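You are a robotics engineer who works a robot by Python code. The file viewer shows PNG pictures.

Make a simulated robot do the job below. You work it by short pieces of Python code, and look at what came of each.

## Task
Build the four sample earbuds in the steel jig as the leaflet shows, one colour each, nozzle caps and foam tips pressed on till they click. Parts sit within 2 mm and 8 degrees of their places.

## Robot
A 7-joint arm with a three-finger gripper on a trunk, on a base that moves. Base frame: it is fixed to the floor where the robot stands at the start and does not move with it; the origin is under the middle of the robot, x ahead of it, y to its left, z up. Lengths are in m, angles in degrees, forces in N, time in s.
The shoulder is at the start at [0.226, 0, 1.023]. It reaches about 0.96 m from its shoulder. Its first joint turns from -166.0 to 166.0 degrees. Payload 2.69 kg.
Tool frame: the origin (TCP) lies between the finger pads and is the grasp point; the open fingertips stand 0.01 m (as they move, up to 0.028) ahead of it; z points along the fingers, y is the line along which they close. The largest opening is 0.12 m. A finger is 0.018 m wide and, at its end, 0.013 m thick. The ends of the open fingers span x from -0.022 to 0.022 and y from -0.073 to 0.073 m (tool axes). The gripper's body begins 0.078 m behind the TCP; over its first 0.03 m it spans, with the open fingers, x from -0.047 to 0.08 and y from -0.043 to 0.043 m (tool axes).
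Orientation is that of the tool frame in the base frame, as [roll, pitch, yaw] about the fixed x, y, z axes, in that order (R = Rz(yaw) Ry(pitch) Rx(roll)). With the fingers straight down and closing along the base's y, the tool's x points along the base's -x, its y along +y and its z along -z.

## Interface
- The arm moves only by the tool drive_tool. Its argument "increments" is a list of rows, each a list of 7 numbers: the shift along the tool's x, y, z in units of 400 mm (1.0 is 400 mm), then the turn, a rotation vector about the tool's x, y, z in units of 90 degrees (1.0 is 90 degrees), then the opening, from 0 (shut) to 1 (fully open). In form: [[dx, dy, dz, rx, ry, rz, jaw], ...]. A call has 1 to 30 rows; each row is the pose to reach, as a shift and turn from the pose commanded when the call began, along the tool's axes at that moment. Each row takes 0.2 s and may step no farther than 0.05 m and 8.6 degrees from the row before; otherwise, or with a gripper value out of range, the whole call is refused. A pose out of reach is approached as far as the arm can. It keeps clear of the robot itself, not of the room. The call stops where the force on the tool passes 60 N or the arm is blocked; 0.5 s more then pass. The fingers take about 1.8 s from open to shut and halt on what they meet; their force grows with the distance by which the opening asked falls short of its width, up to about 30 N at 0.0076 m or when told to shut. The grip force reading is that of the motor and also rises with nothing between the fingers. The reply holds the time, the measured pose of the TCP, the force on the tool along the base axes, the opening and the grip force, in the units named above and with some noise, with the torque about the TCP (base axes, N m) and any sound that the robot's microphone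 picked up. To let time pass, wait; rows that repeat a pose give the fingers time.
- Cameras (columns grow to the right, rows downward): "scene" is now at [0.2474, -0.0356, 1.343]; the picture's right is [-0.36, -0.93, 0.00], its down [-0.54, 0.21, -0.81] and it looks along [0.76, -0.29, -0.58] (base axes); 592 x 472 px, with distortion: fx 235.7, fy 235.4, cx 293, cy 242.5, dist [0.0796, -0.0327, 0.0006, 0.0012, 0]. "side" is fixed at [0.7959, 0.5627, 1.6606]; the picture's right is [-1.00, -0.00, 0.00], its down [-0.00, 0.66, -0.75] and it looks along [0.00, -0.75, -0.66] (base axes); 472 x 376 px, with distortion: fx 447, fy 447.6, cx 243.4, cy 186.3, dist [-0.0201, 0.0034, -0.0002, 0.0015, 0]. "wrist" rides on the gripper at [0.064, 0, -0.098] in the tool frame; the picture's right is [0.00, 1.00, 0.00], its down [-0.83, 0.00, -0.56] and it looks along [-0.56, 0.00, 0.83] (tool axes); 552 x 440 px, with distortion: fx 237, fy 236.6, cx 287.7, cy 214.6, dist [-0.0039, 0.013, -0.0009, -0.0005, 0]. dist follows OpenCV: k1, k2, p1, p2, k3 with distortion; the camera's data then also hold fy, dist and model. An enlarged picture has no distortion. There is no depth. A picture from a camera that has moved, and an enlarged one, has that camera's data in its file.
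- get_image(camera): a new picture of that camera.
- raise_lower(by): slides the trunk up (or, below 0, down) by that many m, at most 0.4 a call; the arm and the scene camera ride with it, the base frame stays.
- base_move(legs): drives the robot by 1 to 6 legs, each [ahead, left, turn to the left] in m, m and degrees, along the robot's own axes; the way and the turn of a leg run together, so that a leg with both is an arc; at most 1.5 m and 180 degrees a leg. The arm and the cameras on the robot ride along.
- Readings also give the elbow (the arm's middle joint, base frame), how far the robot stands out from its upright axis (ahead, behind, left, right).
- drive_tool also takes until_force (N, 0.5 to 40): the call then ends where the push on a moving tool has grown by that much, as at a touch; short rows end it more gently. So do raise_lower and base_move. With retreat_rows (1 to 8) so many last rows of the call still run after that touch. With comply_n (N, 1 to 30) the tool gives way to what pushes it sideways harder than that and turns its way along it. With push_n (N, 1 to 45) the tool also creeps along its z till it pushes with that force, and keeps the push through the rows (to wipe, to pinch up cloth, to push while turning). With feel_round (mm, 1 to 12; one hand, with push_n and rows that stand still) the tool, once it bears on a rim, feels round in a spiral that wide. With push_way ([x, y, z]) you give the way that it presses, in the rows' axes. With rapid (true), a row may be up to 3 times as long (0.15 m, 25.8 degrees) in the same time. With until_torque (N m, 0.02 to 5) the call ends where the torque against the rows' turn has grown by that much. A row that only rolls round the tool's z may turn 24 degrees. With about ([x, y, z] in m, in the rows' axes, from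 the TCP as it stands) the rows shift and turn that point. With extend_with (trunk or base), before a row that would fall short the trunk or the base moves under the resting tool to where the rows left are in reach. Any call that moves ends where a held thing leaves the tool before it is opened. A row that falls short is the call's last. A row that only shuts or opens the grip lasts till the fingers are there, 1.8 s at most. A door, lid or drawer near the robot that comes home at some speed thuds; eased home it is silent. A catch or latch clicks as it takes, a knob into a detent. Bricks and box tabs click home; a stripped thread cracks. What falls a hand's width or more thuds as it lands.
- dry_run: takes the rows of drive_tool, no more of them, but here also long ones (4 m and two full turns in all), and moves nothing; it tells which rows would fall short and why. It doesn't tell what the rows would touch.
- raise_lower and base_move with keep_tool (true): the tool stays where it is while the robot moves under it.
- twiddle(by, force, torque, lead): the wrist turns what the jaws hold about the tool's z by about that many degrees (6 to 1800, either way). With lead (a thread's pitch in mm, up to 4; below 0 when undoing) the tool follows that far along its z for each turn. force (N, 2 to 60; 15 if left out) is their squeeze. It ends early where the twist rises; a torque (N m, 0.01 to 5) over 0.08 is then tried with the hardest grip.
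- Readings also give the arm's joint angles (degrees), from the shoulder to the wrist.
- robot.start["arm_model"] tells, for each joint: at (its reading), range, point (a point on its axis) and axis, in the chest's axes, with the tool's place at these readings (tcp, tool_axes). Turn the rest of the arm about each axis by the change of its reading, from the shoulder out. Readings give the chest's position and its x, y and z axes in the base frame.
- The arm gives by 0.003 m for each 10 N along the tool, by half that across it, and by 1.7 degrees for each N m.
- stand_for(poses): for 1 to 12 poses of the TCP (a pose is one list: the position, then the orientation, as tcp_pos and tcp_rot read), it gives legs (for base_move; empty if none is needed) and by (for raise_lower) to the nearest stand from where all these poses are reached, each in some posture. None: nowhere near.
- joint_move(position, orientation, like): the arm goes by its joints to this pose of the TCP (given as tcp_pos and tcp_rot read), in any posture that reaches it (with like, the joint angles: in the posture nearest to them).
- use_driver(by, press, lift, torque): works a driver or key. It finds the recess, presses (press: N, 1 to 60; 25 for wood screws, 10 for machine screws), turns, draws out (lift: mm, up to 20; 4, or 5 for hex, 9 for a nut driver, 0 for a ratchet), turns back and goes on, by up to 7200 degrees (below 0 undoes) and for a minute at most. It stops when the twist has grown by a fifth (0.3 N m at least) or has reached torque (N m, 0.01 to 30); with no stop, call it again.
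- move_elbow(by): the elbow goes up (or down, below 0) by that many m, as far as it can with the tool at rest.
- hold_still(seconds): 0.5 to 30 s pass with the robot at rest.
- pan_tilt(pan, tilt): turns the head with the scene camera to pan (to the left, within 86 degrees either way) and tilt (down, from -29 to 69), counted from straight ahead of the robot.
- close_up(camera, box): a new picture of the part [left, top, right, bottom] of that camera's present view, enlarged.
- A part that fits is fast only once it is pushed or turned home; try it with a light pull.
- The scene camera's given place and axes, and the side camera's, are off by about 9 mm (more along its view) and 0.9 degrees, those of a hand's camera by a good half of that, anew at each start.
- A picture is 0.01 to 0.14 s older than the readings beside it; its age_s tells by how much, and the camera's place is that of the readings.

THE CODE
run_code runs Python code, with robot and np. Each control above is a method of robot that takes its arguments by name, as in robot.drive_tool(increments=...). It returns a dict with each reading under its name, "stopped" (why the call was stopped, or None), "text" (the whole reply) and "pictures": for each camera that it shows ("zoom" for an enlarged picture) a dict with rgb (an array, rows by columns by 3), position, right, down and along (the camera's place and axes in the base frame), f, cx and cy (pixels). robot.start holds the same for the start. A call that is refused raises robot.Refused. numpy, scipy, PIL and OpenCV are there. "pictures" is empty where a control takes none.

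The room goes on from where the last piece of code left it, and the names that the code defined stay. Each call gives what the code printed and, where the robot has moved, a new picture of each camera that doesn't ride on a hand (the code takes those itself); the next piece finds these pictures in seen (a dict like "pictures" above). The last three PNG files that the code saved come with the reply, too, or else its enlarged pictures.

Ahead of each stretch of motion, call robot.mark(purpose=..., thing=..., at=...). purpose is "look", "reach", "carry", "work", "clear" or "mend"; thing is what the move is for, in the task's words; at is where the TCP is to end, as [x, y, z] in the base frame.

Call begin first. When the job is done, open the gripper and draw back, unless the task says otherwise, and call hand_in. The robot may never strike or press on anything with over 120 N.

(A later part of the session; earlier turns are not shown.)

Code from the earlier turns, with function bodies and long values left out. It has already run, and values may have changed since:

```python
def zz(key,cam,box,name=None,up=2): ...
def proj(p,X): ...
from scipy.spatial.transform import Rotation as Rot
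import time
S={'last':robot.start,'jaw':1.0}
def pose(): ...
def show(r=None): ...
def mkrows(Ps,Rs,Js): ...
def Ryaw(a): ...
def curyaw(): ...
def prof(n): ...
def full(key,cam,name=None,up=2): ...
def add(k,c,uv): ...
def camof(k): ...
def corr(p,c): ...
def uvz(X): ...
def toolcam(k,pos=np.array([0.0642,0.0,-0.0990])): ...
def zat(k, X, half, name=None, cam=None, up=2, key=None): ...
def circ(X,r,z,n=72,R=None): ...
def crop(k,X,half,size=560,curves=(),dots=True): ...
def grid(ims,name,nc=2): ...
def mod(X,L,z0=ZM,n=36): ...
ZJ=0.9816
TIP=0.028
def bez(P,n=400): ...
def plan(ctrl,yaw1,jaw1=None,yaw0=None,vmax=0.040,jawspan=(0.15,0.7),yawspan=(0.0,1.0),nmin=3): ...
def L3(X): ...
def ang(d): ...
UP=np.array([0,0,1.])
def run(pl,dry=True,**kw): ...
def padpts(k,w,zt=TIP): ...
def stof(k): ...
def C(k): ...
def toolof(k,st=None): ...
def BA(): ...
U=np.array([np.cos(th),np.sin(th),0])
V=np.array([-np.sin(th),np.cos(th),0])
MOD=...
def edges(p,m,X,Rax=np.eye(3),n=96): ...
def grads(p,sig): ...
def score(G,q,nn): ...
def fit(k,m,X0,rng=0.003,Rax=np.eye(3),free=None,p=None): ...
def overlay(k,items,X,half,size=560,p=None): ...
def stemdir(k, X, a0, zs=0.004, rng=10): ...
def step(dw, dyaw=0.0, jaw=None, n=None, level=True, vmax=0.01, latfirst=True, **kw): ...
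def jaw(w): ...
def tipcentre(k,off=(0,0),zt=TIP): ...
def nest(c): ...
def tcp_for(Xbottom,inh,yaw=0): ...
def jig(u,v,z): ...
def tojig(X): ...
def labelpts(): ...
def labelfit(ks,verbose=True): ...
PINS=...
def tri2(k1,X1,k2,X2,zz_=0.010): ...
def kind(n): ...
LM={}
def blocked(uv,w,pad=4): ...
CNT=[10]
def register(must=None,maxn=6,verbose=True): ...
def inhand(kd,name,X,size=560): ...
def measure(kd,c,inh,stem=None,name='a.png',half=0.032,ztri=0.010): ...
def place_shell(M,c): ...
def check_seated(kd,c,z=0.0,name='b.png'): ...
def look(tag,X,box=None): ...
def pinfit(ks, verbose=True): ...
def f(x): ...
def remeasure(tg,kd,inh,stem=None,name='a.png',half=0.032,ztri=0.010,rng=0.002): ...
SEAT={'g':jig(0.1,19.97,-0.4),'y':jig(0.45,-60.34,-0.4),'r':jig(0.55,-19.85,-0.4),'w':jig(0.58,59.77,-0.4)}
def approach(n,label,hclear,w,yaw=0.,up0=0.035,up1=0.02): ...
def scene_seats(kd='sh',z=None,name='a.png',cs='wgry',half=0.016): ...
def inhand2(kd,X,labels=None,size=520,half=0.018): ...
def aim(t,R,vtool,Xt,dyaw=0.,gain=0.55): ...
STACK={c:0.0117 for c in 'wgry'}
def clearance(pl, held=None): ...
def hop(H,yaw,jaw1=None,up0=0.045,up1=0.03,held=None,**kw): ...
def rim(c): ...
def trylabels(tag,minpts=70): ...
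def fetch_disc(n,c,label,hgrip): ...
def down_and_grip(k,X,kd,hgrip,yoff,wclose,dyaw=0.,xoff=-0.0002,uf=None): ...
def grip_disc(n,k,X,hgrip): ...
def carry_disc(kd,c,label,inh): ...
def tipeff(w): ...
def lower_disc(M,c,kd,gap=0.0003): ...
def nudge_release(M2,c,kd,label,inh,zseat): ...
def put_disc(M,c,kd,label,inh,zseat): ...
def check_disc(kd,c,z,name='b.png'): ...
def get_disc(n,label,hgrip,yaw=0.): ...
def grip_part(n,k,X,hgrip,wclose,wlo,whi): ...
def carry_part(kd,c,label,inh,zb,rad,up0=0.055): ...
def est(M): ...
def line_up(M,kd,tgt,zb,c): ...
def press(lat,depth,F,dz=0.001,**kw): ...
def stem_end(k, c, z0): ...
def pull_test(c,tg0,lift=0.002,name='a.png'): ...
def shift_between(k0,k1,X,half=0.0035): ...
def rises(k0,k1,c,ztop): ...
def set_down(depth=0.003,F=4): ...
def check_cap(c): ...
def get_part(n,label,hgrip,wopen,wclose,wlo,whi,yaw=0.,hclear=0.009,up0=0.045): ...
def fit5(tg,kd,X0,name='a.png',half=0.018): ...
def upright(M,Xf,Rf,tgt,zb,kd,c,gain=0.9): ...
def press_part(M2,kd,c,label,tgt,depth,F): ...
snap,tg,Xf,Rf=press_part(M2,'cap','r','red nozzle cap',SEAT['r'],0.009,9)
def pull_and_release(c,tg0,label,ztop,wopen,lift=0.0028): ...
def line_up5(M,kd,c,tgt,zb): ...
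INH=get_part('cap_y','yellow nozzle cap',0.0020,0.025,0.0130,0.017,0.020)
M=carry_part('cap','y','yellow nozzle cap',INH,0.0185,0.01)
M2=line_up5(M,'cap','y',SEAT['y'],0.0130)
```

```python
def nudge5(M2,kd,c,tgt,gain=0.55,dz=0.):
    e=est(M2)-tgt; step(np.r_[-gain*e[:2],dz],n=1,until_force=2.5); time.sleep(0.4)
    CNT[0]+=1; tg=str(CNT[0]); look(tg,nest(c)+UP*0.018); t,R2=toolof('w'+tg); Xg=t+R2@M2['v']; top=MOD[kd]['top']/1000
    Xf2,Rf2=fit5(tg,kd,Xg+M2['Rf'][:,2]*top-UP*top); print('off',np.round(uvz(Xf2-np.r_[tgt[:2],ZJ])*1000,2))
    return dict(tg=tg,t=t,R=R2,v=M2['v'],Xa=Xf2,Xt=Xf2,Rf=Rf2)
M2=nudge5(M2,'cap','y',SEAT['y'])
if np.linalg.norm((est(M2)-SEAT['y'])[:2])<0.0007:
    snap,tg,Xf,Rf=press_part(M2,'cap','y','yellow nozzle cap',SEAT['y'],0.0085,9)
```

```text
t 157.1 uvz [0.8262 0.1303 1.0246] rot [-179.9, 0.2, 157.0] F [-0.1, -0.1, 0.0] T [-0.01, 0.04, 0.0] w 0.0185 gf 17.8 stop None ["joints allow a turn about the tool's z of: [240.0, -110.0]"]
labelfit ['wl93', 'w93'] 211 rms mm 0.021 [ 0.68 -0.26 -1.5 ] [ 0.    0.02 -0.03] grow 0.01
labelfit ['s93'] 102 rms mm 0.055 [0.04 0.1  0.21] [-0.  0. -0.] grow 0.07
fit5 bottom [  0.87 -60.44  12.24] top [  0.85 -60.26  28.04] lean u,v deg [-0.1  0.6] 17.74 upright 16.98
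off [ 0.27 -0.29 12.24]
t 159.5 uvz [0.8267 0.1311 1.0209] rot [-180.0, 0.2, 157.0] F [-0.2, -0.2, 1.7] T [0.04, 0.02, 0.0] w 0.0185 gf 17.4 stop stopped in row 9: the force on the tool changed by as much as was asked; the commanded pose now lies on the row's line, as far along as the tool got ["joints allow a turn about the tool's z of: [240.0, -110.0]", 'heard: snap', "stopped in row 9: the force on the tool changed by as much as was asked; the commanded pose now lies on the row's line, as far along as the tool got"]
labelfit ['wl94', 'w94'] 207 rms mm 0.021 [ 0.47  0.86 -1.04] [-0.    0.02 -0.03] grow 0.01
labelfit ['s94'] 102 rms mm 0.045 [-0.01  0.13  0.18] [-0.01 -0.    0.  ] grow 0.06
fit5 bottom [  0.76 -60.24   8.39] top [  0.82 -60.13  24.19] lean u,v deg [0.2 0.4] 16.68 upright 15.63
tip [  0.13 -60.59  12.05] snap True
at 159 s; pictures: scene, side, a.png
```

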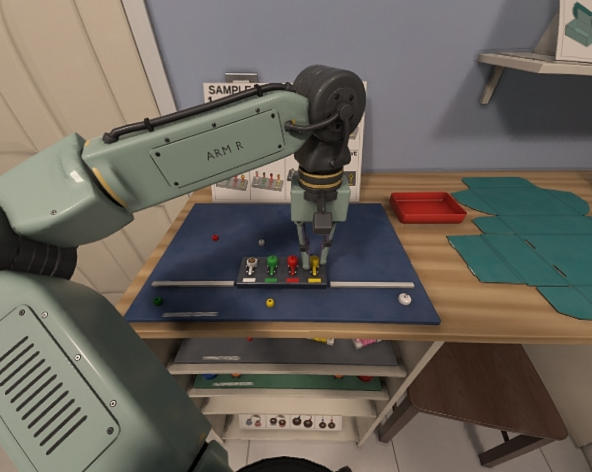

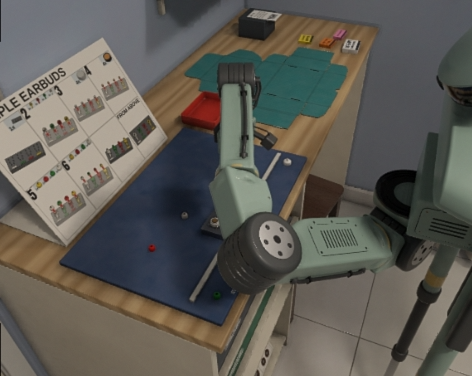

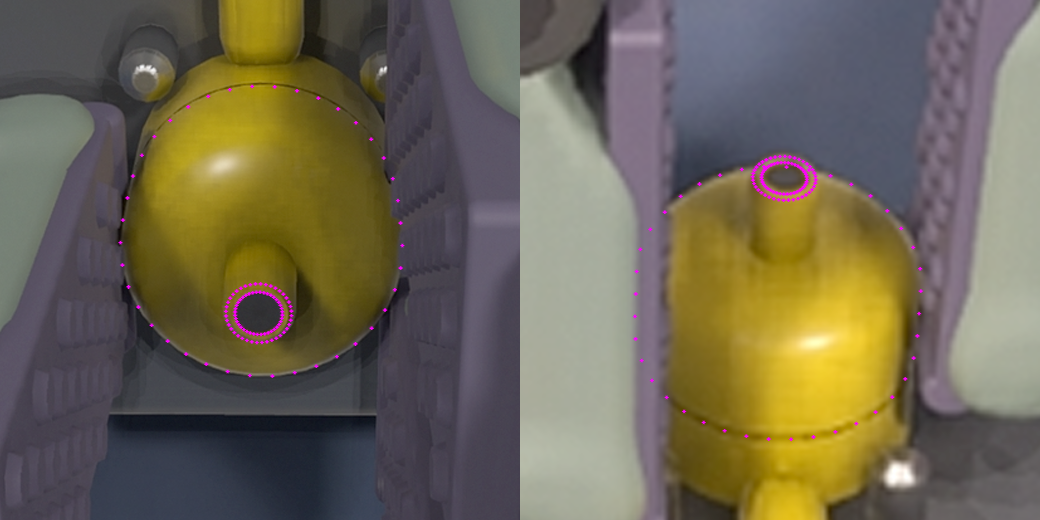

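```python
ok=pull_and_release('y',tg,'yellow nozzle cap',0.0245,0.025); assert ok
check_cap('y')
def line_up5(M,kd,c,tgt,zb):
    Xf,Rf=fit5(M['tg'],kd,est(M)); lean=np.degrees(np.linalg.norm(Rf[:2,2]))
    t,R=M['t'],M['R']; v=R.T@(Xf-t); rv=(0.85 if lean>1.2 else 0.0)*np.cross(Rf[:,2],UP); S['tiltfix']=rv; Rn=Rot.from_rotvec(rv).as_matrix()@R
    assert lean<7
    dw=np.r_[tgt[:2],ZJ+zb]-Rn@v-t
    lat=uvz(Xf-tgt)[:2]; dw+=np.clip(0.25*lat[0],-.0003,.0003)*U+np.clip(0.3*lat[1],-.0005,.0005)*V   # the arm's play adds a little
    print('line up',np.round(np.degrees(uvz(rv)),1),np.round(uvz(dw)*1000,2))
    step(dw,n=3,until_force=2.5); time.sleep(0.4)
    CNT[0]+=1; tg=str(CNT[0]); look(tg,nest(c)+UP*(zb+0.004)); t,R2=toolof('w'+tg); Xg=t+R2@v; ax=R2@R.T@Rf[:,2]; top=MOD[kd]['top']/1000
    Xf2,Rf2=fit5(tg,kd,Xg+ax*top-UP*top); print('off',np.round(uvz(Xf2-np.r_[tgt[:2],ZJ])*1000,2))
    return dict(tg=tg,t=t,R=R2,v=v,Xa=Xf2,Xt=Xf2,Rf=Rf2)
INH=get_part('cap_w','white nozzle cap',0.0020,0.025,0.0130,0.017,0.020)
M=carry_part('cap','w','white nozzle cap',INH,0.0185,0.01)
M2=line_up5(M,'cap','w',SEAT['w'],0.0132)
```

```text
t 160.1 uvz [0.8253 0.1298 1.0239] rot [-179.9, 0.2, 157.0] F [0.5, 0.6, 0.3] T [-0.01, 0.0, 0.0] w 0.0185 gf 17.8 stop None ["joints allow a turn about the tool's z of: [240.0, -110.0]"]
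stem, top rose by 2.1 2.3
t 161.1 uvz [0.825  0.1305 1.0204] rot [-179.9, 0.2, 157.0] F [-0.1, -0.5, 0.3] T [0.01, 0.0, -0.01] w 0.0185 gf 17.4 stop None ["joints allow a turn about the tool's z of: [240.0, -110.0]"]
t 161.6 uvz [0.825  0.1305 1.0204] rot [-180.0, 0.2, 157.0] F [-0.2, 1.3, -0.4] T [0.01, 0.03, 0.0] w 0.0246 gf 0.1 stop None ['mean force: [-0.38, -0.1, 0.17]', "joints allow a turn about the tool's z of: [240.0, -110.0]"]
labelfit ['wl96', 'w96'] 207 rms mm 0.021 [ 0.5   0.94 -1.1 ] [-0.    0.02 -0.03] grow 0.01
labelfit ['s96'] 102 rms mm 0.046 [-0.05  0.25  0.49] [-0.01  0.    0.01] grow 0.07
seated: wrist [  0.38 -60.17   9.  ] 6.2 scene [  0.7  -60.14   9.  ] 6.1 tri [  0.09 -60.12   9.6 ]
rows 8 clear 5.6 ('y', 1) extra 0.016
t 163.6 uvz [ 0.7596 -0.0213  1.018 ] rot [179.6, -0.2, 156.9] F [-0.2, 0.8, 0.8] T [0.02, 0.01, 0.02] w 0.0246 gf 0.1 stop None ["joints allow a turn about the tool's z of: [270.0, -80.0]"]
register [('cap_w', 6.3), ('cap_ony', 6.9)] res mm [-0.    0.    0.01  0.  ] shift uvz [-0.09  0.53  0.73] vs reading [-0.56 -0.6   0.24] rot [-0.  0. -0.]
in tool [ 0.69 -0.81 52.64] [-33.8, 113.1, 63.9, 120.2, -123.6, -99.1, -93.2]
in tool [ 0.69 -0.82 52.64] 6.6
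descend [ -1.01  -0.93 -22.64] tilt [-0.24  0.    0.  ]
t 165.2 uvz [ 0.7586 -0.0235  0.9966] rot [-179.8, -0.2, 157.1] F [0.3, 0.3, -0.1] T [0.03, 0.02, 0.0] w 0.0246 gf 0.1 stop None ["joints allow a turn about the tool's z of: [270.0, -80.0]"]
t 166.3 uvz [ 0.7586 -0.0236  0.9964] rot [-179.8, -0.2, 157.1] F [0.6, 0.2, 0.3] T [0.0, -0.02, 0.01] w 0.0185 gf 17.4 stop None ['mean force: [0.03, 0.07, 0.17]', "joints allow a turn about the tool's z of: [270.0, -80.0]"]
in hand [ 0.74  0.44 29.35] 5.5
rows 13 clear 8.7 ('g', 11) extra 0.035
t 169.4 uvz [0.8257 0.2518 1.0309] rot [179.8, 0.3, 157.0] F [0.4, -0.1, 0.1] T [-0.02, -0.01, -0.01] w 0.0185 gf 18.2 stop None ["joints allow a turn about the tool's z of: [220.0, -20.0]"]
labelfit ['wl99', 'w99'] 216 rms mm 0.03 [ 0.3  -0.26 -0.6 ] [0.   0.01 0.01] grow 0.01
labelfit ['s99'] 108 rms mm 0.058 [ 0.1   0.03 -0.03] [-0.01  0.    0.01] grow 0.08
guess [-1.13 60.31 19.09] wrist [-1.36 60.13 19.09] 5.7 scene [-1.67 59.87 19.09] 6.5 tri [-1.02 60.08 18.44] in hand [ 0.98  0.26 29.35] tip [-0.39 59.87 20.44] axis [0.26 0.12]
fit5 bottom [-0.59 60.32 18.01] top [-0.67 60.23 33.81] lean u,v deg [-0.3 -0.3] 19.0 upright 16.54
line up [0. 0. 0.] [ 0.94 -0.29 -4.81]
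t 170.3 uvz [0.8263 0.251  1.0246] rot [179.8, 0.2, 157.0] F [-0.6, 0.4, 0.1] T [0.0, 0.04, 0.01] w 0.0185 gf 17.3 stop None ["joints allow a turn about the tool's z of: [220.0, -30.0]"]
labelfit ['wl100', 'w100'] 205 rms mm 0.027 [ 1.23  0.58 -0.01] [-0.    0.02 -0.03] grow 0.01
labelfit ['s100'] 108 rms mm 0.049 [0.08 0.14 0.03] [-0.01  0.    0.  ] grow 0.07
fit5 bottom [ 0.93 60.83 12.96] top [ 0.87 60.67 28.76] lean u,v deg [-0.2 -0.6] 18.44 upright 18.24
off [ 0.28  0.93 12.96]
at 170 s; pictures: scene, side, c.png, b.png, a.png
```

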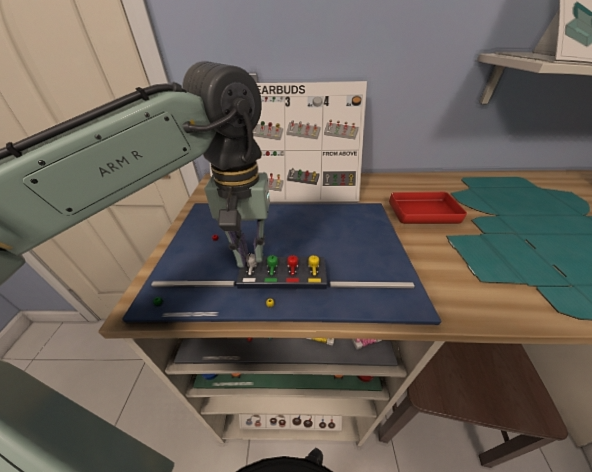

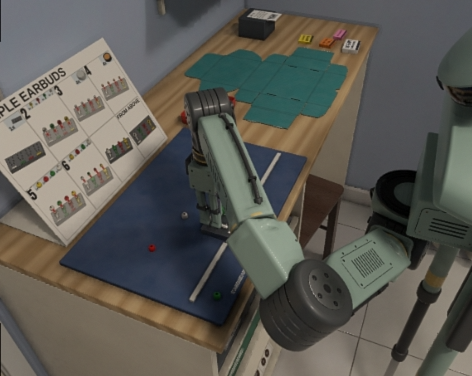

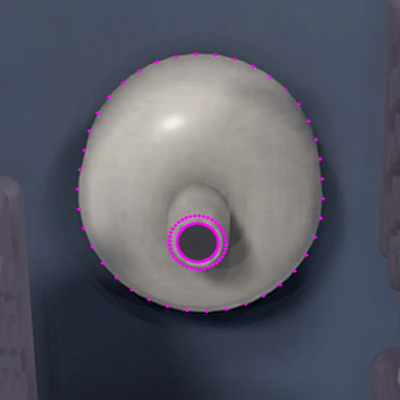

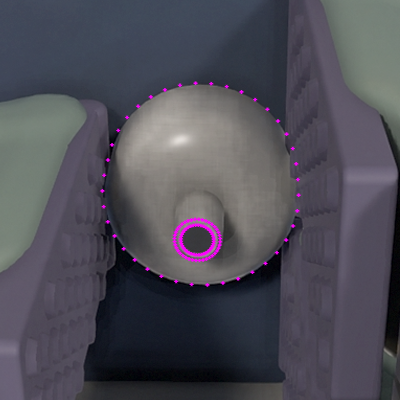

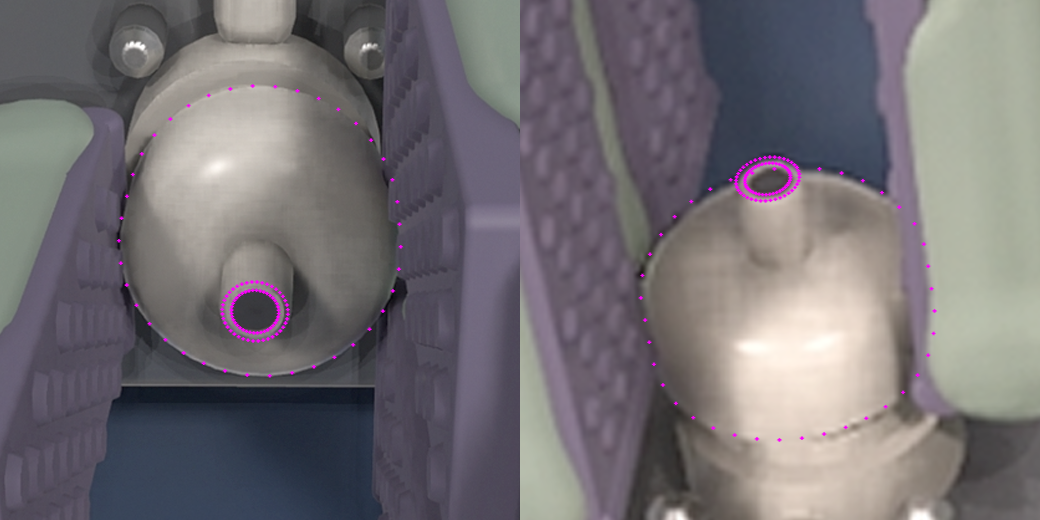

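```python
M2=nudge5(M2,'cap','w',SEAT['w'],dz=-0.0005)
if np.linalg.norm((est(M2)-SEAT['w'])[:2])<0.0007:
    snap,tg,Xf,Rf=press_part(M2,'cap','w','white nozzle cap',SEAT['w'],0.0085,9)
```

```text
t 170.7 uvz [0.8262 0.2509 1.0247] rot [179.8, 0.2, 157.0] F [0.4, 1.0, 0.1] T [0.01, 0.01, 0.03] w 0.0185 gf 16.7 stop None ["joints allow a turn about the tool's z of: [220.0, -30.0]"]
labelfit ['wl101', 'w101'] 207 rms mm 0.028 [ 1.22  0.61 -0.03] [-0.    0.03 -0.03] grow 0.01
labelfit ['s101'] 108 rms mm 0.05 [0.07 0.05 0.04] [-0.    0.    0.02] grow 0.07
fit5 bottom [ 0.87 60.77 13.08] top [ 0.79 60.61 28.87] lean u,v deg [-0.3 -0.6] 17.99 upright 17.58
off [ 0.22  0.87 13.08]
at 171 s; pictures: scene, side, a.png
```

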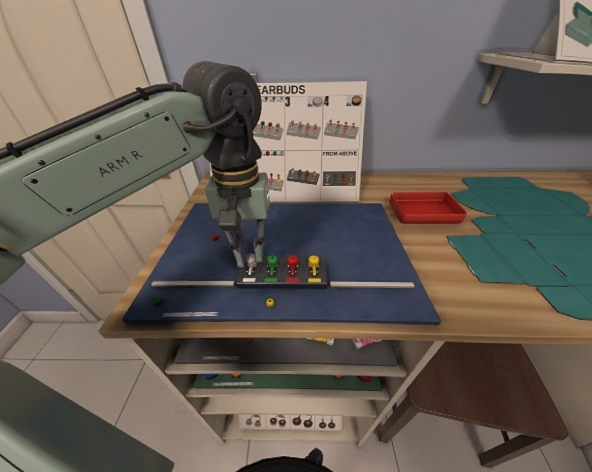

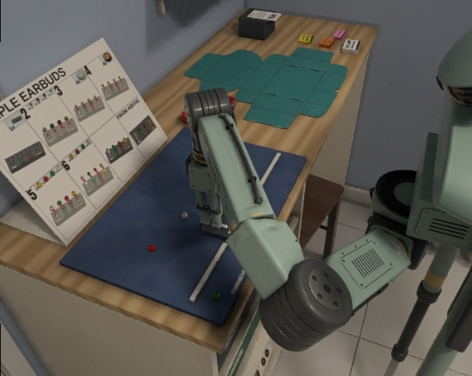

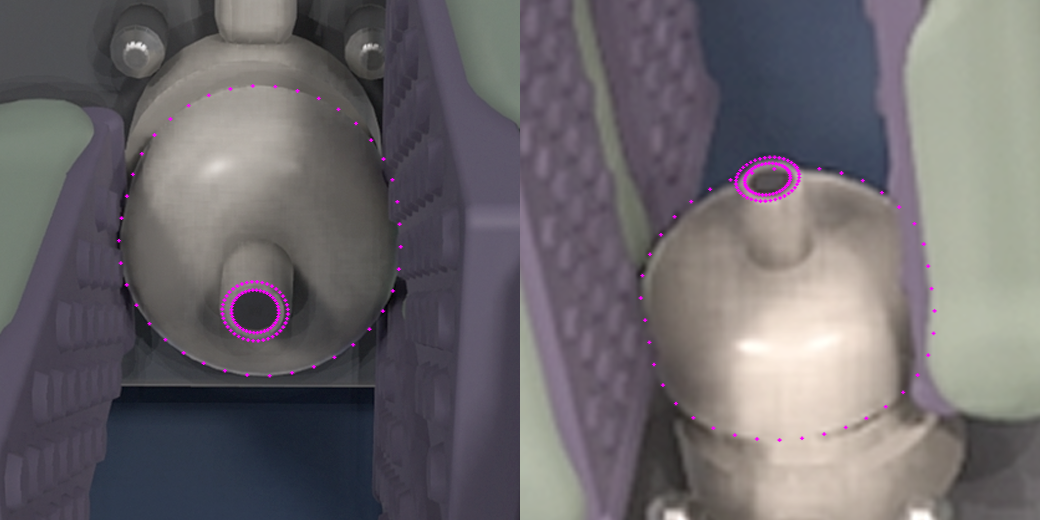

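```python
snap,tg,Xf,Rf=press_part(M2,'cap','w','white nozzle cap',SEAT['w'],0.0085,9)
```

```text
t 173.1 uvz [0.8258 0.2509 1.0214] rot [179.8, 0.3, 157.0] F [0.5, 1.6, 1.1] T [0.03, 0.02, 0.0] w 0.0185 gf 17.5 stop stopped in row 9: the force on the tool changed by as much as was asked; the commanded pose now lies on the row's line, as far along as the tool got ["joints allow a turn about the tool's z of: [220.0, -30.0]", 'heard: snap', "stopped in row 9: the force on the tool changed by as much as was asked; the commanded pose now lies on the row's line, as far along as the tool got"]
labelfit ['wl102', 'w102'] 202 rms mm 0.025 [-0.32  0.27  0.62] [-0.   -0.02  0.07] grow 0.01
labelfit ['s102'] 108 rms mm 0.061 [-0.    0.25  0.18] [-0.01  0.    0.01] grow 0.07
fit5 bottom [ 0.27 59.85  9.55] top [ 0.41 59.81 25.35] lean u,v deg [ 0.5 -0.1] 18.04 upright 16.95
tip [ 0.64 59.48 11.91] snap True
at 173 s; pictures: scene, side, a.png
```

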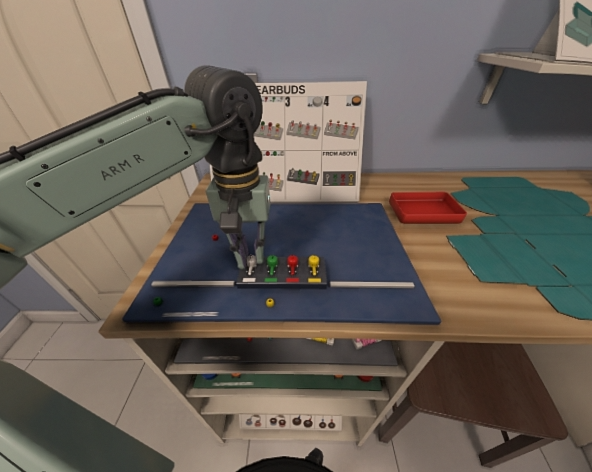

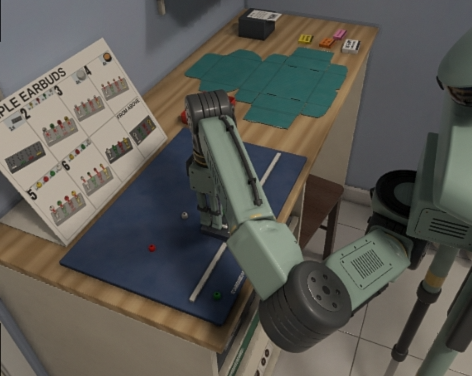

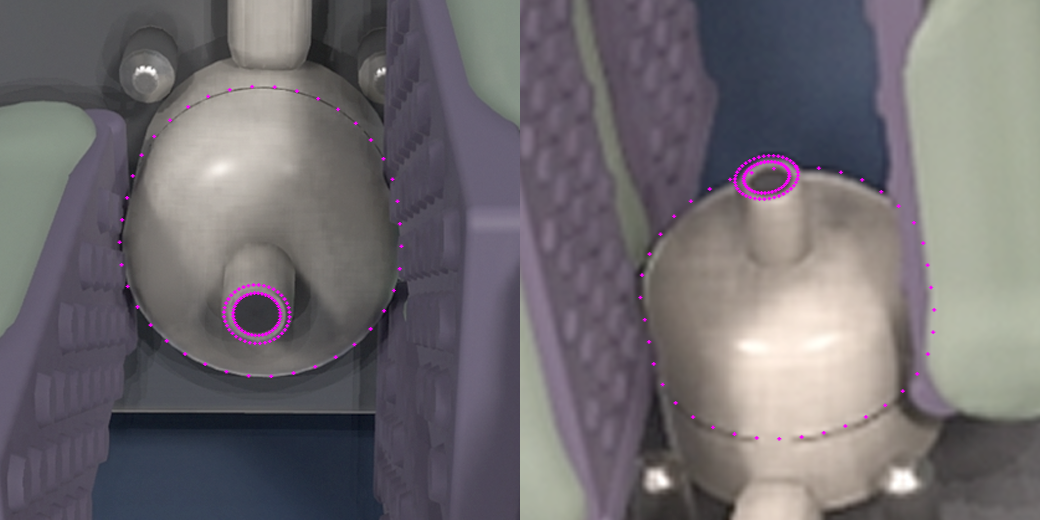

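```python
ok=pull_and_release('w',tg,'white nozzle cap',0.0245,0.025); assert ok
check_cap('w')
tag,k,X=approach('tip_w','white foam tip',0.010,0.020,up0=0.045)
trylabels(tag); X,s=fit(k,'tip',LM['tip_w'],rng=0.0012); t,R=toolof(k); v=R.T@(X-t); print('in tool',np.round(v*1000,2),round(s,1))
grid([overlay(k,[('tip',X)],X+UP*.006,0.013,size=460)],'c.png',1)
NZ=scene_seats('cap',0.0092,'a.png',half=0.018)
```

```text
t 173.8 uvz [0.8253 0.2498 1.0234] rot [179.8, 0.2, 157.0] F [-0.1, -0.4, -0.3] T [-0.01, 0.0, 0.01] w 0.0185 gf 17.4 stop None ["joints allow a turn about the tool's z of: [220.0, -30.0]"]
stem, top rose by 2.06 2.26
t 174.6 uvz [0.8265 0.2514 1.0217] rot [179.8, 0.2, 157.0] F [-1.3, 0.2, 0.5] T [-0.01, 0.0, 0.04] w 0.0185 gf 17.4 stop None ["joints allow a turn about the tool's z of: [220.0, -30.0]"]
t 175.2 uvz [0.8266 0.2514 1.0218] rot [179.8, 0.2, 157.0] F [0.1, -0.1, 0.4] T [0.0, 0.01, -0.01] w 0.0249 gf 0.0 stop None ['mean force: [0.33, 0.33, 0.07]', "joints allow a turn about the tool's z of: [220.0, -30.0]"]
labelfit ['wl104', 'w104'] 202 rms mm 0.027 [-0.25  0.22  0.66] [-0.   -0.01  0.07] grow 0.01
labelfit ['s104'] 108 rms mm 0.06 [0.05 0.09 0.06] [-0.01  0.    0.01] grow 0.07
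seated: wrist [ 0.37 60.23  9.  ] 6.3 scene [ 0.87 60.33  9.  ] 7.4 tri [ 0.06 60.18  9.73]
rows 7 clear 17.8 ('w', 2) extra 0
t 177.1 uvz [0.9046 0.2429 1.0137] rot [-179.7, -0.2, 157.1] F [-0.5, -1.1, 0.7] T [0.0, -0.02, -0.03] w 0.0199 gf 0.0 stop None ["joints allow a turn about the tool's z of: [220.0, -80.0]"]
register [('tip_w', 5.9), ('tip_r', 5.4)] res mm [-0.01  0.1   0.02 -0.08] shift uvz [1.48 0.49 1.17] vs reading [-1.29  1.66  1.14] rot [-0.    0.   -0.01]
in tool [-0.41 -0.31 49.34] [-65.0, 109.7, 70.5, 103.8, -114.7, -102.9, -44.0]
in tool [-0.41 -0.31 49.34] 5.6
labelfit ['sj106'] 144 rms mm 0.045 [-0.14  0.2   0.57] [-0.01 -0.    0.01] grow 0.07
w [ 0.64 60.38  9.2 ] 7.7
g [ 0.23 19.62  9.2 ] 5.4
r [  0.46 -19.58   9.2 ] 5.8
y [ -0.02 -60.11   9.2 ] 7.4
at 177 s; pictures: scene, side, b.png, c.png, a.png
```

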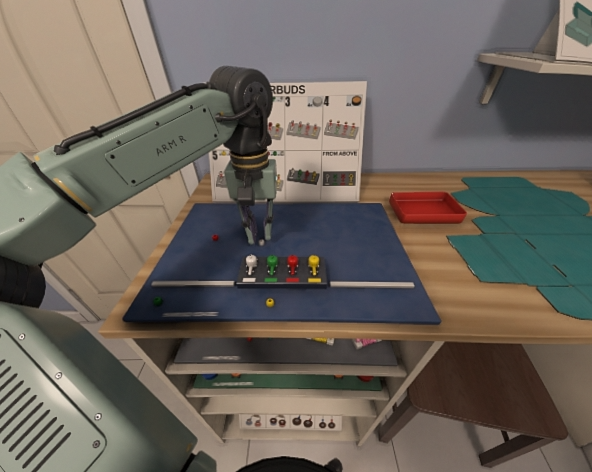

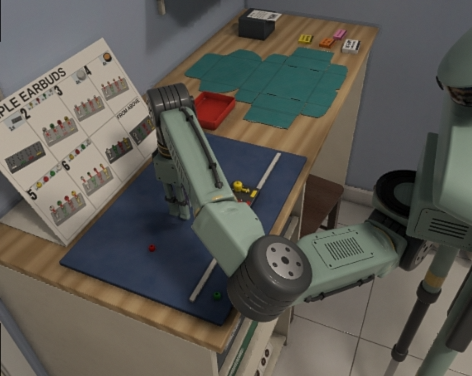

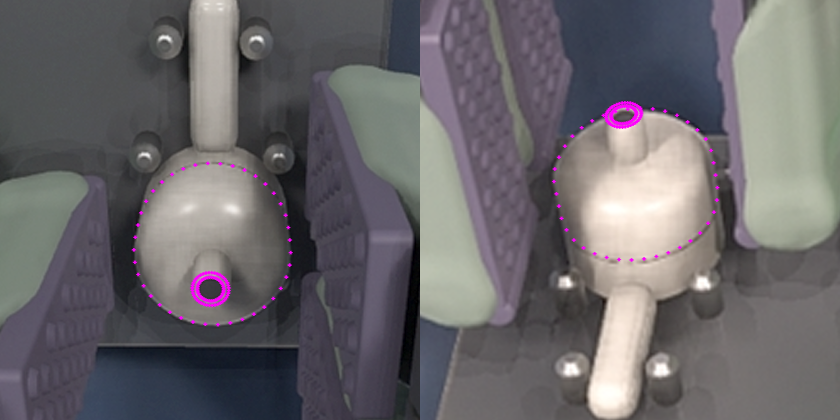

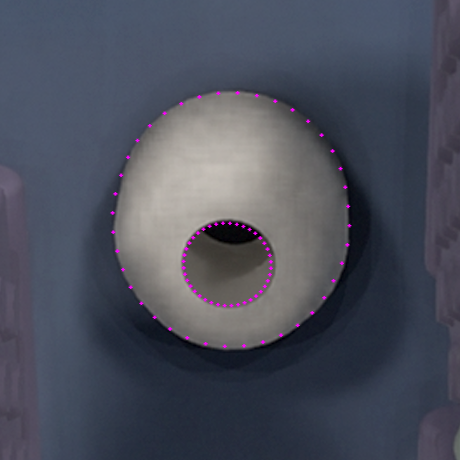

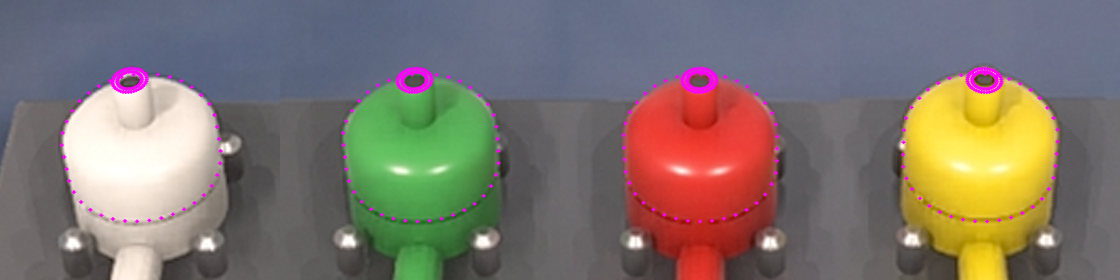

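```python
NOZ={'w':jig(0.3,60.27,25.2),'g':jig(0.15,19.6,25.2),'r':jig(0.37,-19.6,25.2),'y':jig(0.1,-60.13,25.2)}
for c in NOZ: SEAT[c]=np.r_[NOZ[c][:2],SEAT[c][2]]; LM['cap_on'+c]=np.r_[NOZ[c][:2],ZJ+0.0093]; STACK[c]=0.0255
MOD['tip']['c']=[(2.5,11)]
INH=grip_part('tip_w',k,X,0.0027,0.0085,0.0105,0.0135)
def look(tag,X,box=None):
    p=full('wf'+tag,'wrist'); q=proj(C('wf'+tag),labelpts()[0]); lo=np.maximum(q.min(0)-12,0); hi=np.minimum(q.max(0)+12,[552,440])
    zz('wl'+tag,'wrist',[float(lo[0]),float(lo[1]),float(hi[0]),float(hi[1])])
    zz('w'+tag,'wrist',[200,65,370,245]); zat('s2',np.r_[X[:2],min(X[2],ZJ+0.018)],0.03,key='s'+tag)
    labelfit(['wl'+tag,'w'+tag]); labelfit('s'+tag)
M=carry_part('tip','w','white foam tip',INH,0.0315,0.007,up0=0.06)
Xf,Rf=fit5(M['tg'],'tip',est(M),'c.png',half=0.014)
```

```text
descend [  0.13  -0.95 -18.64] tilt [ 0.16 -0.14  0.  ]
t 178.9 uvz [0.9032 0.2422 0.9943] rot [179.8, -0.1, 157.2] F [0.0, -0.4, 0.0] T [-0.02, -0.04, -0.02] w 0.0199 gf 0.1 stop stopped in row 5: the force on the tool changed by as much as was asked; the commanded pose now lies on the row's line, as far along as the tool got ["joints allow a turn about the tool's z of: [220.0, -90.0]", "stopped in row 5: the force on the tool changed by as much as was asked; the commanded pose now lies on the row's line, as far along as the tool got"]
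t 179.9 uvz [0.9032 0.2422 0.9943] rot [179.8, -0.1, 157.2] F [-0.3, -0.2, 0.3] T [-0.01, 0.0, 0.01] w 0.0105 gf 7.5 stop None ['mean force: [-0.27, -0.23, 0.42]', "joints allow a turn about the tool's z of: [220.0, -90.0]"]
in hand [ 0.08  1.03 29.49] 3.5
Traceback (most recent call last):
  File "code85", line 5, in <module>
    INH=grip_part('tip_w',k,X,0.0027,0.0085,0.0105,0.0135)
  File "code69", line 9, in grip_part
    assert wlo<r['grip_width']<whi
           ^^^^^^^^^^^^^^^^^^^^^^^
AssertionError
at 180 s; pictures: scene, side, b.png
```

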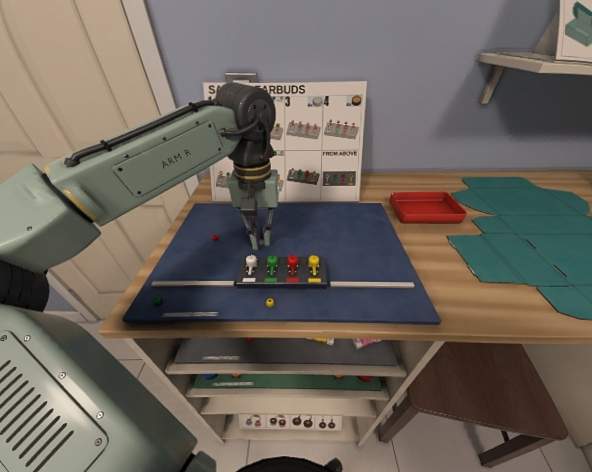

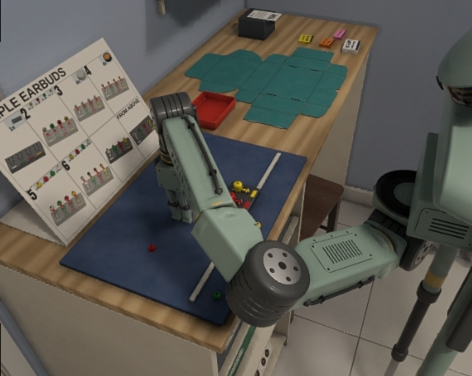

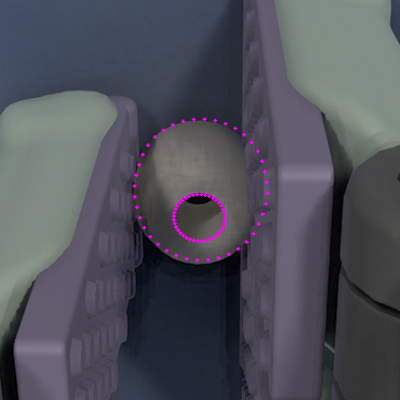

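```python
r=jaw(0.0054); time.sleep(0.3)
X0=X.copy(); tag=register(None,verbose=False); zz(tag+'c','wrist',[232,130,324,220]); t,R=toolof(tag+'c')
X,s=fit(tag+'c','tip',X0,rng=0.0015); INH=R.T@(X-t); print(np.round(INH*1000,2),s)
grid([overlay(tag+'c',[('tip',X)],X+UP*0.006,0.014,size=500)],'b.png',1)
```

```text
t 180.7 uvz [0.9032 0.2422 0.9943] rot [179.8, -0.1, 157.2] F [0.2, -0.2, 0.4] T [0.0, 0.03, 0.01] w 0.0105 gf 16.9 stop None ['mean force: [0.18, 0.12, -0.19]', "joints allow a turn about the tool's z of: [220.0, -90.0]"]
[ 0.01  1.06 29.57] 3.3525064652629566
at 181 s; pictures: scene, side, b.png
```

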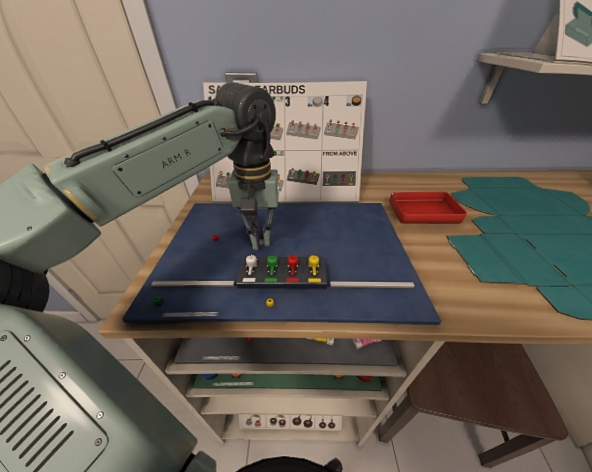

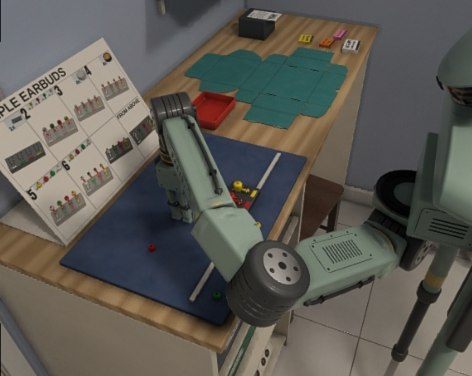

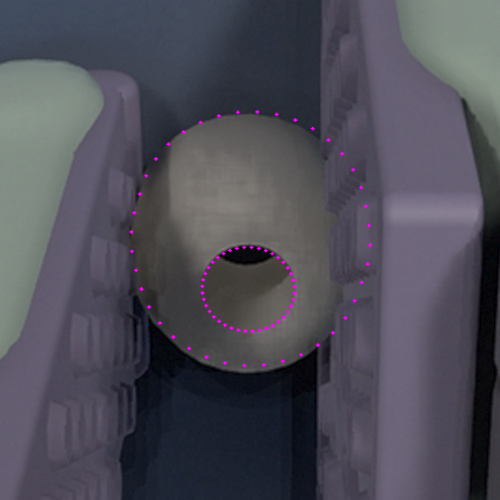

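```python
def look(tag,X,box=None):
    p=full('wf'+tag,'wrist'); q=proj(C('wf'+tag),labelpts()[0]); lo=np.maximum(q.min(0)-12,0); hi=np.minimum(q.max(0)+12,[552,440])
    zz('wl'+tag,'wrist',[float(lo[0]),float(lo[1]),float(hi[0]),float(hi[1])])
    zz('w'+tag,'wrist',[200,65,370,245]); zat('s2',np.r_[X[:2],min(X[2],ZJ+0.018)],0.03,key='s'+tag)
    labelfit(['wl'+tag,'w'+tag]); labelfit('s'+tag)
M=carry_part('tip','w','white foam tip',INH,0.0315,0.007,up0=0.06)
Xf,Rf=fit5(M['tg'],'tip',est(M),'c.png',half=0.014)
```

```text
rows 7 clear 10.8 ('w', 6) extra 0
t 182.5 uvz [0.8255 0.2522 1.0439] rot [-179.6, 0.3, 157.1] F [0.4, -0.8, 0.1] T [0.05, -0.01, 0.02] w 0.0105 gf 16.6 stop None ["joints allow a turn about the tool's z of: [220.0, -20.0]"]
labelfit ['wl109', 'w109'] 216 rms mm 0.025 [-0.16  1.76 -0.06] [-0.   -0.01  0.05] grow 0.01
labelfit ['s109'] 108 rms mm 0.064 [0.06 0.08 0.02] [-0.01  0.    0.01] grow 0.09
guess [ 0.39 60.91 32.1 ] wrist [ 0.2  60.91 32.1 ] 4.0 scene [ 0.13 60.79 32.1 ] 4.1 tri [ 0.32 60.88 31.9 ] in hand [ 0.21  1.07 29.57] tip [ 0.4  59.85 33.67] axis [ 0.29 -0.26]
fit5 bottom [ 0.84 60.63 32.07] top [ 0.22 60.97 43.05] lean u,v deg [-3.2  1.8] 11.73 upright 10.5
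at 182 s; pictures: scene, side, a.png, c.png
```

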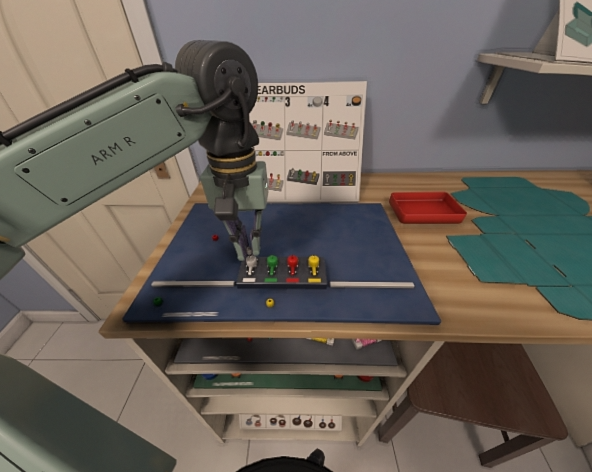

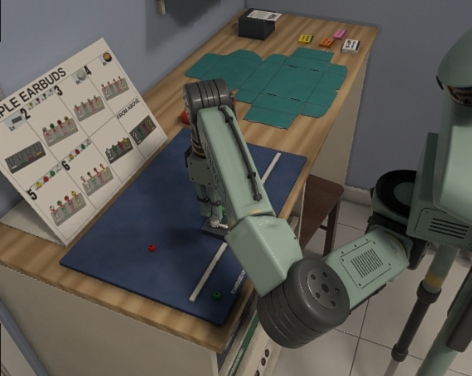

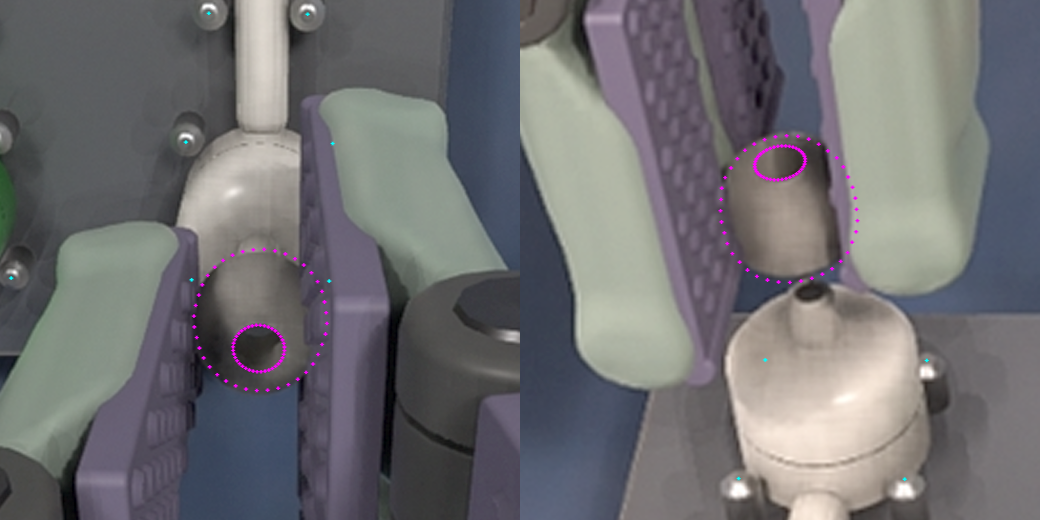

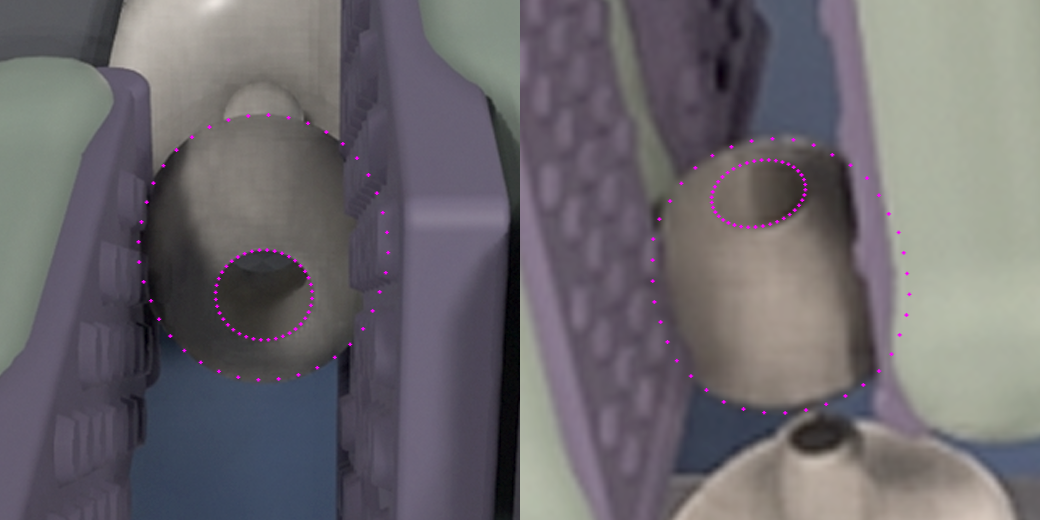

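```python
def line_up5(M,kd,c,tgt,zb):
    Xf,Rf=fit5(M['tg'],kd,est(M),half=0.014); lean=np.degrees(np.linalg.norm(Rf[:2,2]))
    t,R=M['t'],M['R']; v=R.T@(Xf-t); rv=(0.85 if lean>1.2 else 0.0)*np.cross(Rf[:,2],UP); S['tiltfix']=rv; Rn=Rot.from_rotvec(rv).as_matrix()@R
    assert lean<9
    dw=np.r_[tgt[:2],ZJ+zb]-Rn@v-t
    print('line up',np.round(np.degrees(uvz(rv)),1),np.round(uvz(dw)*1000,2))
    step(dw,n=3,latfirst=lean<=1.2,until_force=2.5); time.sleep(0.4)
    CNT[0]+=1; tg=str(CNT[0]); look(tg,nest(c)+UP*(zb+0.004)); t,R2=toolof('w'+tg); Xg=t+R2@v; ax=R2@R.T@Rf[:,2]; top=MOD[kd]['top']/1000
    Xf2,Rf2=fit5(tg,kd,Xg+ax*top-UP*top,half=0.014); print('off',np.round(uvz(Xf2-np.r_[tgt[:2],ZJ])*1000,2),'by hand pose',np.round(uvz(Xg-np.r_[tgt[:2],ZJ])*1000,2))
    return dict(tg=tg,t=t,R=R2,v=v,Xa=Xg,Xt=Xf2,Rf=Rf2)
M2=line_up5(M,'tip','w',NOZ['w'],0.0268)
```

```text
fit5 bottom [ 0.84 60.63 32.07] top [ 0.22 60.97 43.05] lean u,v deg [-3.2  1.8] 11.73 upright 10.5
line up [ 1.5  2.7 -0. ] [ 0.87 -1.15 -5.3 ]
t 183.4 uvz [0.8271 0.2494 1.0383] rot [178.5, -2.3, 157.2] F [0.3, 0.9, 0.4] T [-0.01, 0.02, 0.03] w 0.0105 gf 16.5 stop None ["joints allow a turn about the tool's z of: [220.0, -20.0]"]
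labelfit ['wl110', 'w110'] 216 rms mm 0.028 [ 0.53 -0.52 -0.65] [0.   0.   0.02] grow 0.0
labelfit ['s110'] 108 rms mm 0.057 [0.08 0.06 0.03] [-0.  0.  0.] grow 0.07
fit5 bottom [ 1.72 60.07 26.78] top [ 1.37 60.07 37.77] lean u,v deg [-1.8  0. ] 11.66 upright 11.09
off [ 1.42 -0.2  26.78] by hand pose [ 1.01 -0.24 27.08]
at 183 s; pictures: scene, side, a.png
```

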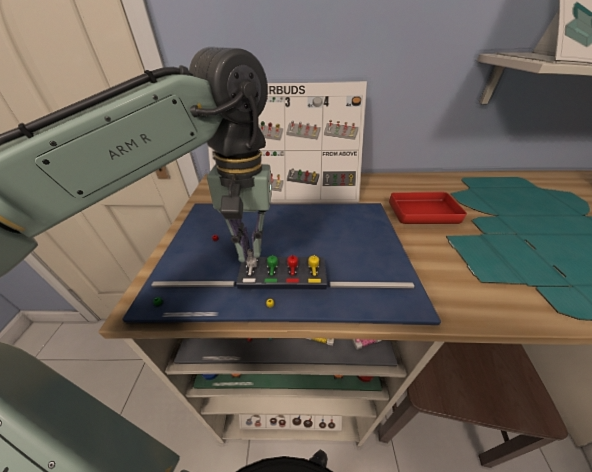

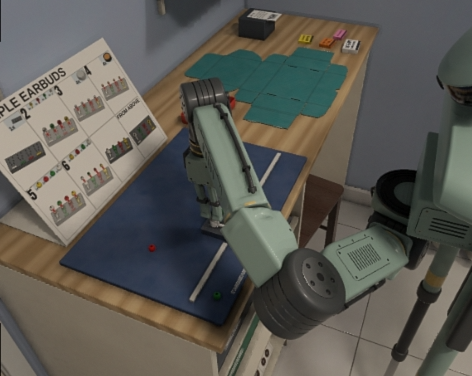

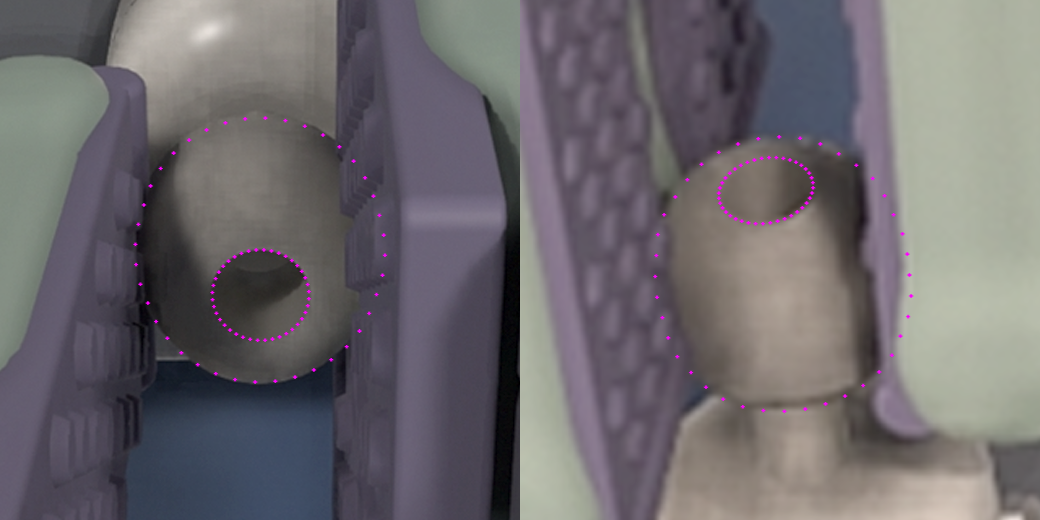

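```python
def est(M): return 0.5*M['Xt']+0.5*M['Xa']
def nudge5(M2,kd,c,tgt,gain=0.55,dz=0.):
    e=est(M2)-tgt; step(np.r_[-gain*e[:2],dz],n=1,until_force=2.5); time.sleep(0.4)
    CNT[0]+=1; tg=str(CNT[0]); look(tg,nest(c)+UP*0.018); t,R2=toolof('w'+tg); Xg=t+R2@M2['v']; top=MOD[kd]['top']/1000
    Xf2,Rf2=fit5(tg,kd,Xg+M2['Rf'][:,2]*top-UP*top,half=0.014); print('off',np.round(uvz(Xf2-np.r_[tgt[:2],ZJ])*1000,2),'by hand pose',np.round(uvz(Xg-np.r_[tgt[:2],ZJ])*1000,2))
    return dict(tg=tg,t=t,R=R2,v=M2['v'],Xa=Xg,Xt=Xf2,Rf=Rf2)
M2=nudge5(M2,'tip','w',NOZ['w'],gain=0.75,dz=-0.0008)
```

```text
t 183.9 uvz [0.8274 0.2497 1.0373] rot [178.4, -2.3, 157.3] F [-0.1, -0.2, -1.3] T [-0.02, 0.0, 0.0] w 0.0105 gf 16.5 stop None ["joints allow a turn about the tool's z of: [220.0, -20.0]"]
labelfit ['wl111', 'w111'] 216 rms mm 0.031 [ 0.44  1.51 -0.55] [-0.    0.01  0.02] grow 0.0
labelfit ['s111'] 108 rms mm 0.052 [0.07 0.11 0.02] [-0.01  0.    0.01] grow 0.06
fit5 bottom [ 0.48 60.29 26.14] top [-0.07 60.23 37.13] lean u,v deg [-2.9 -0.3] 11.31 upright 9.08
off [ 0.18  0.02 26.14] by hand pose [-0.34 -0.07 26.27]
at 184 s; pictures: scene, side, a.png
```

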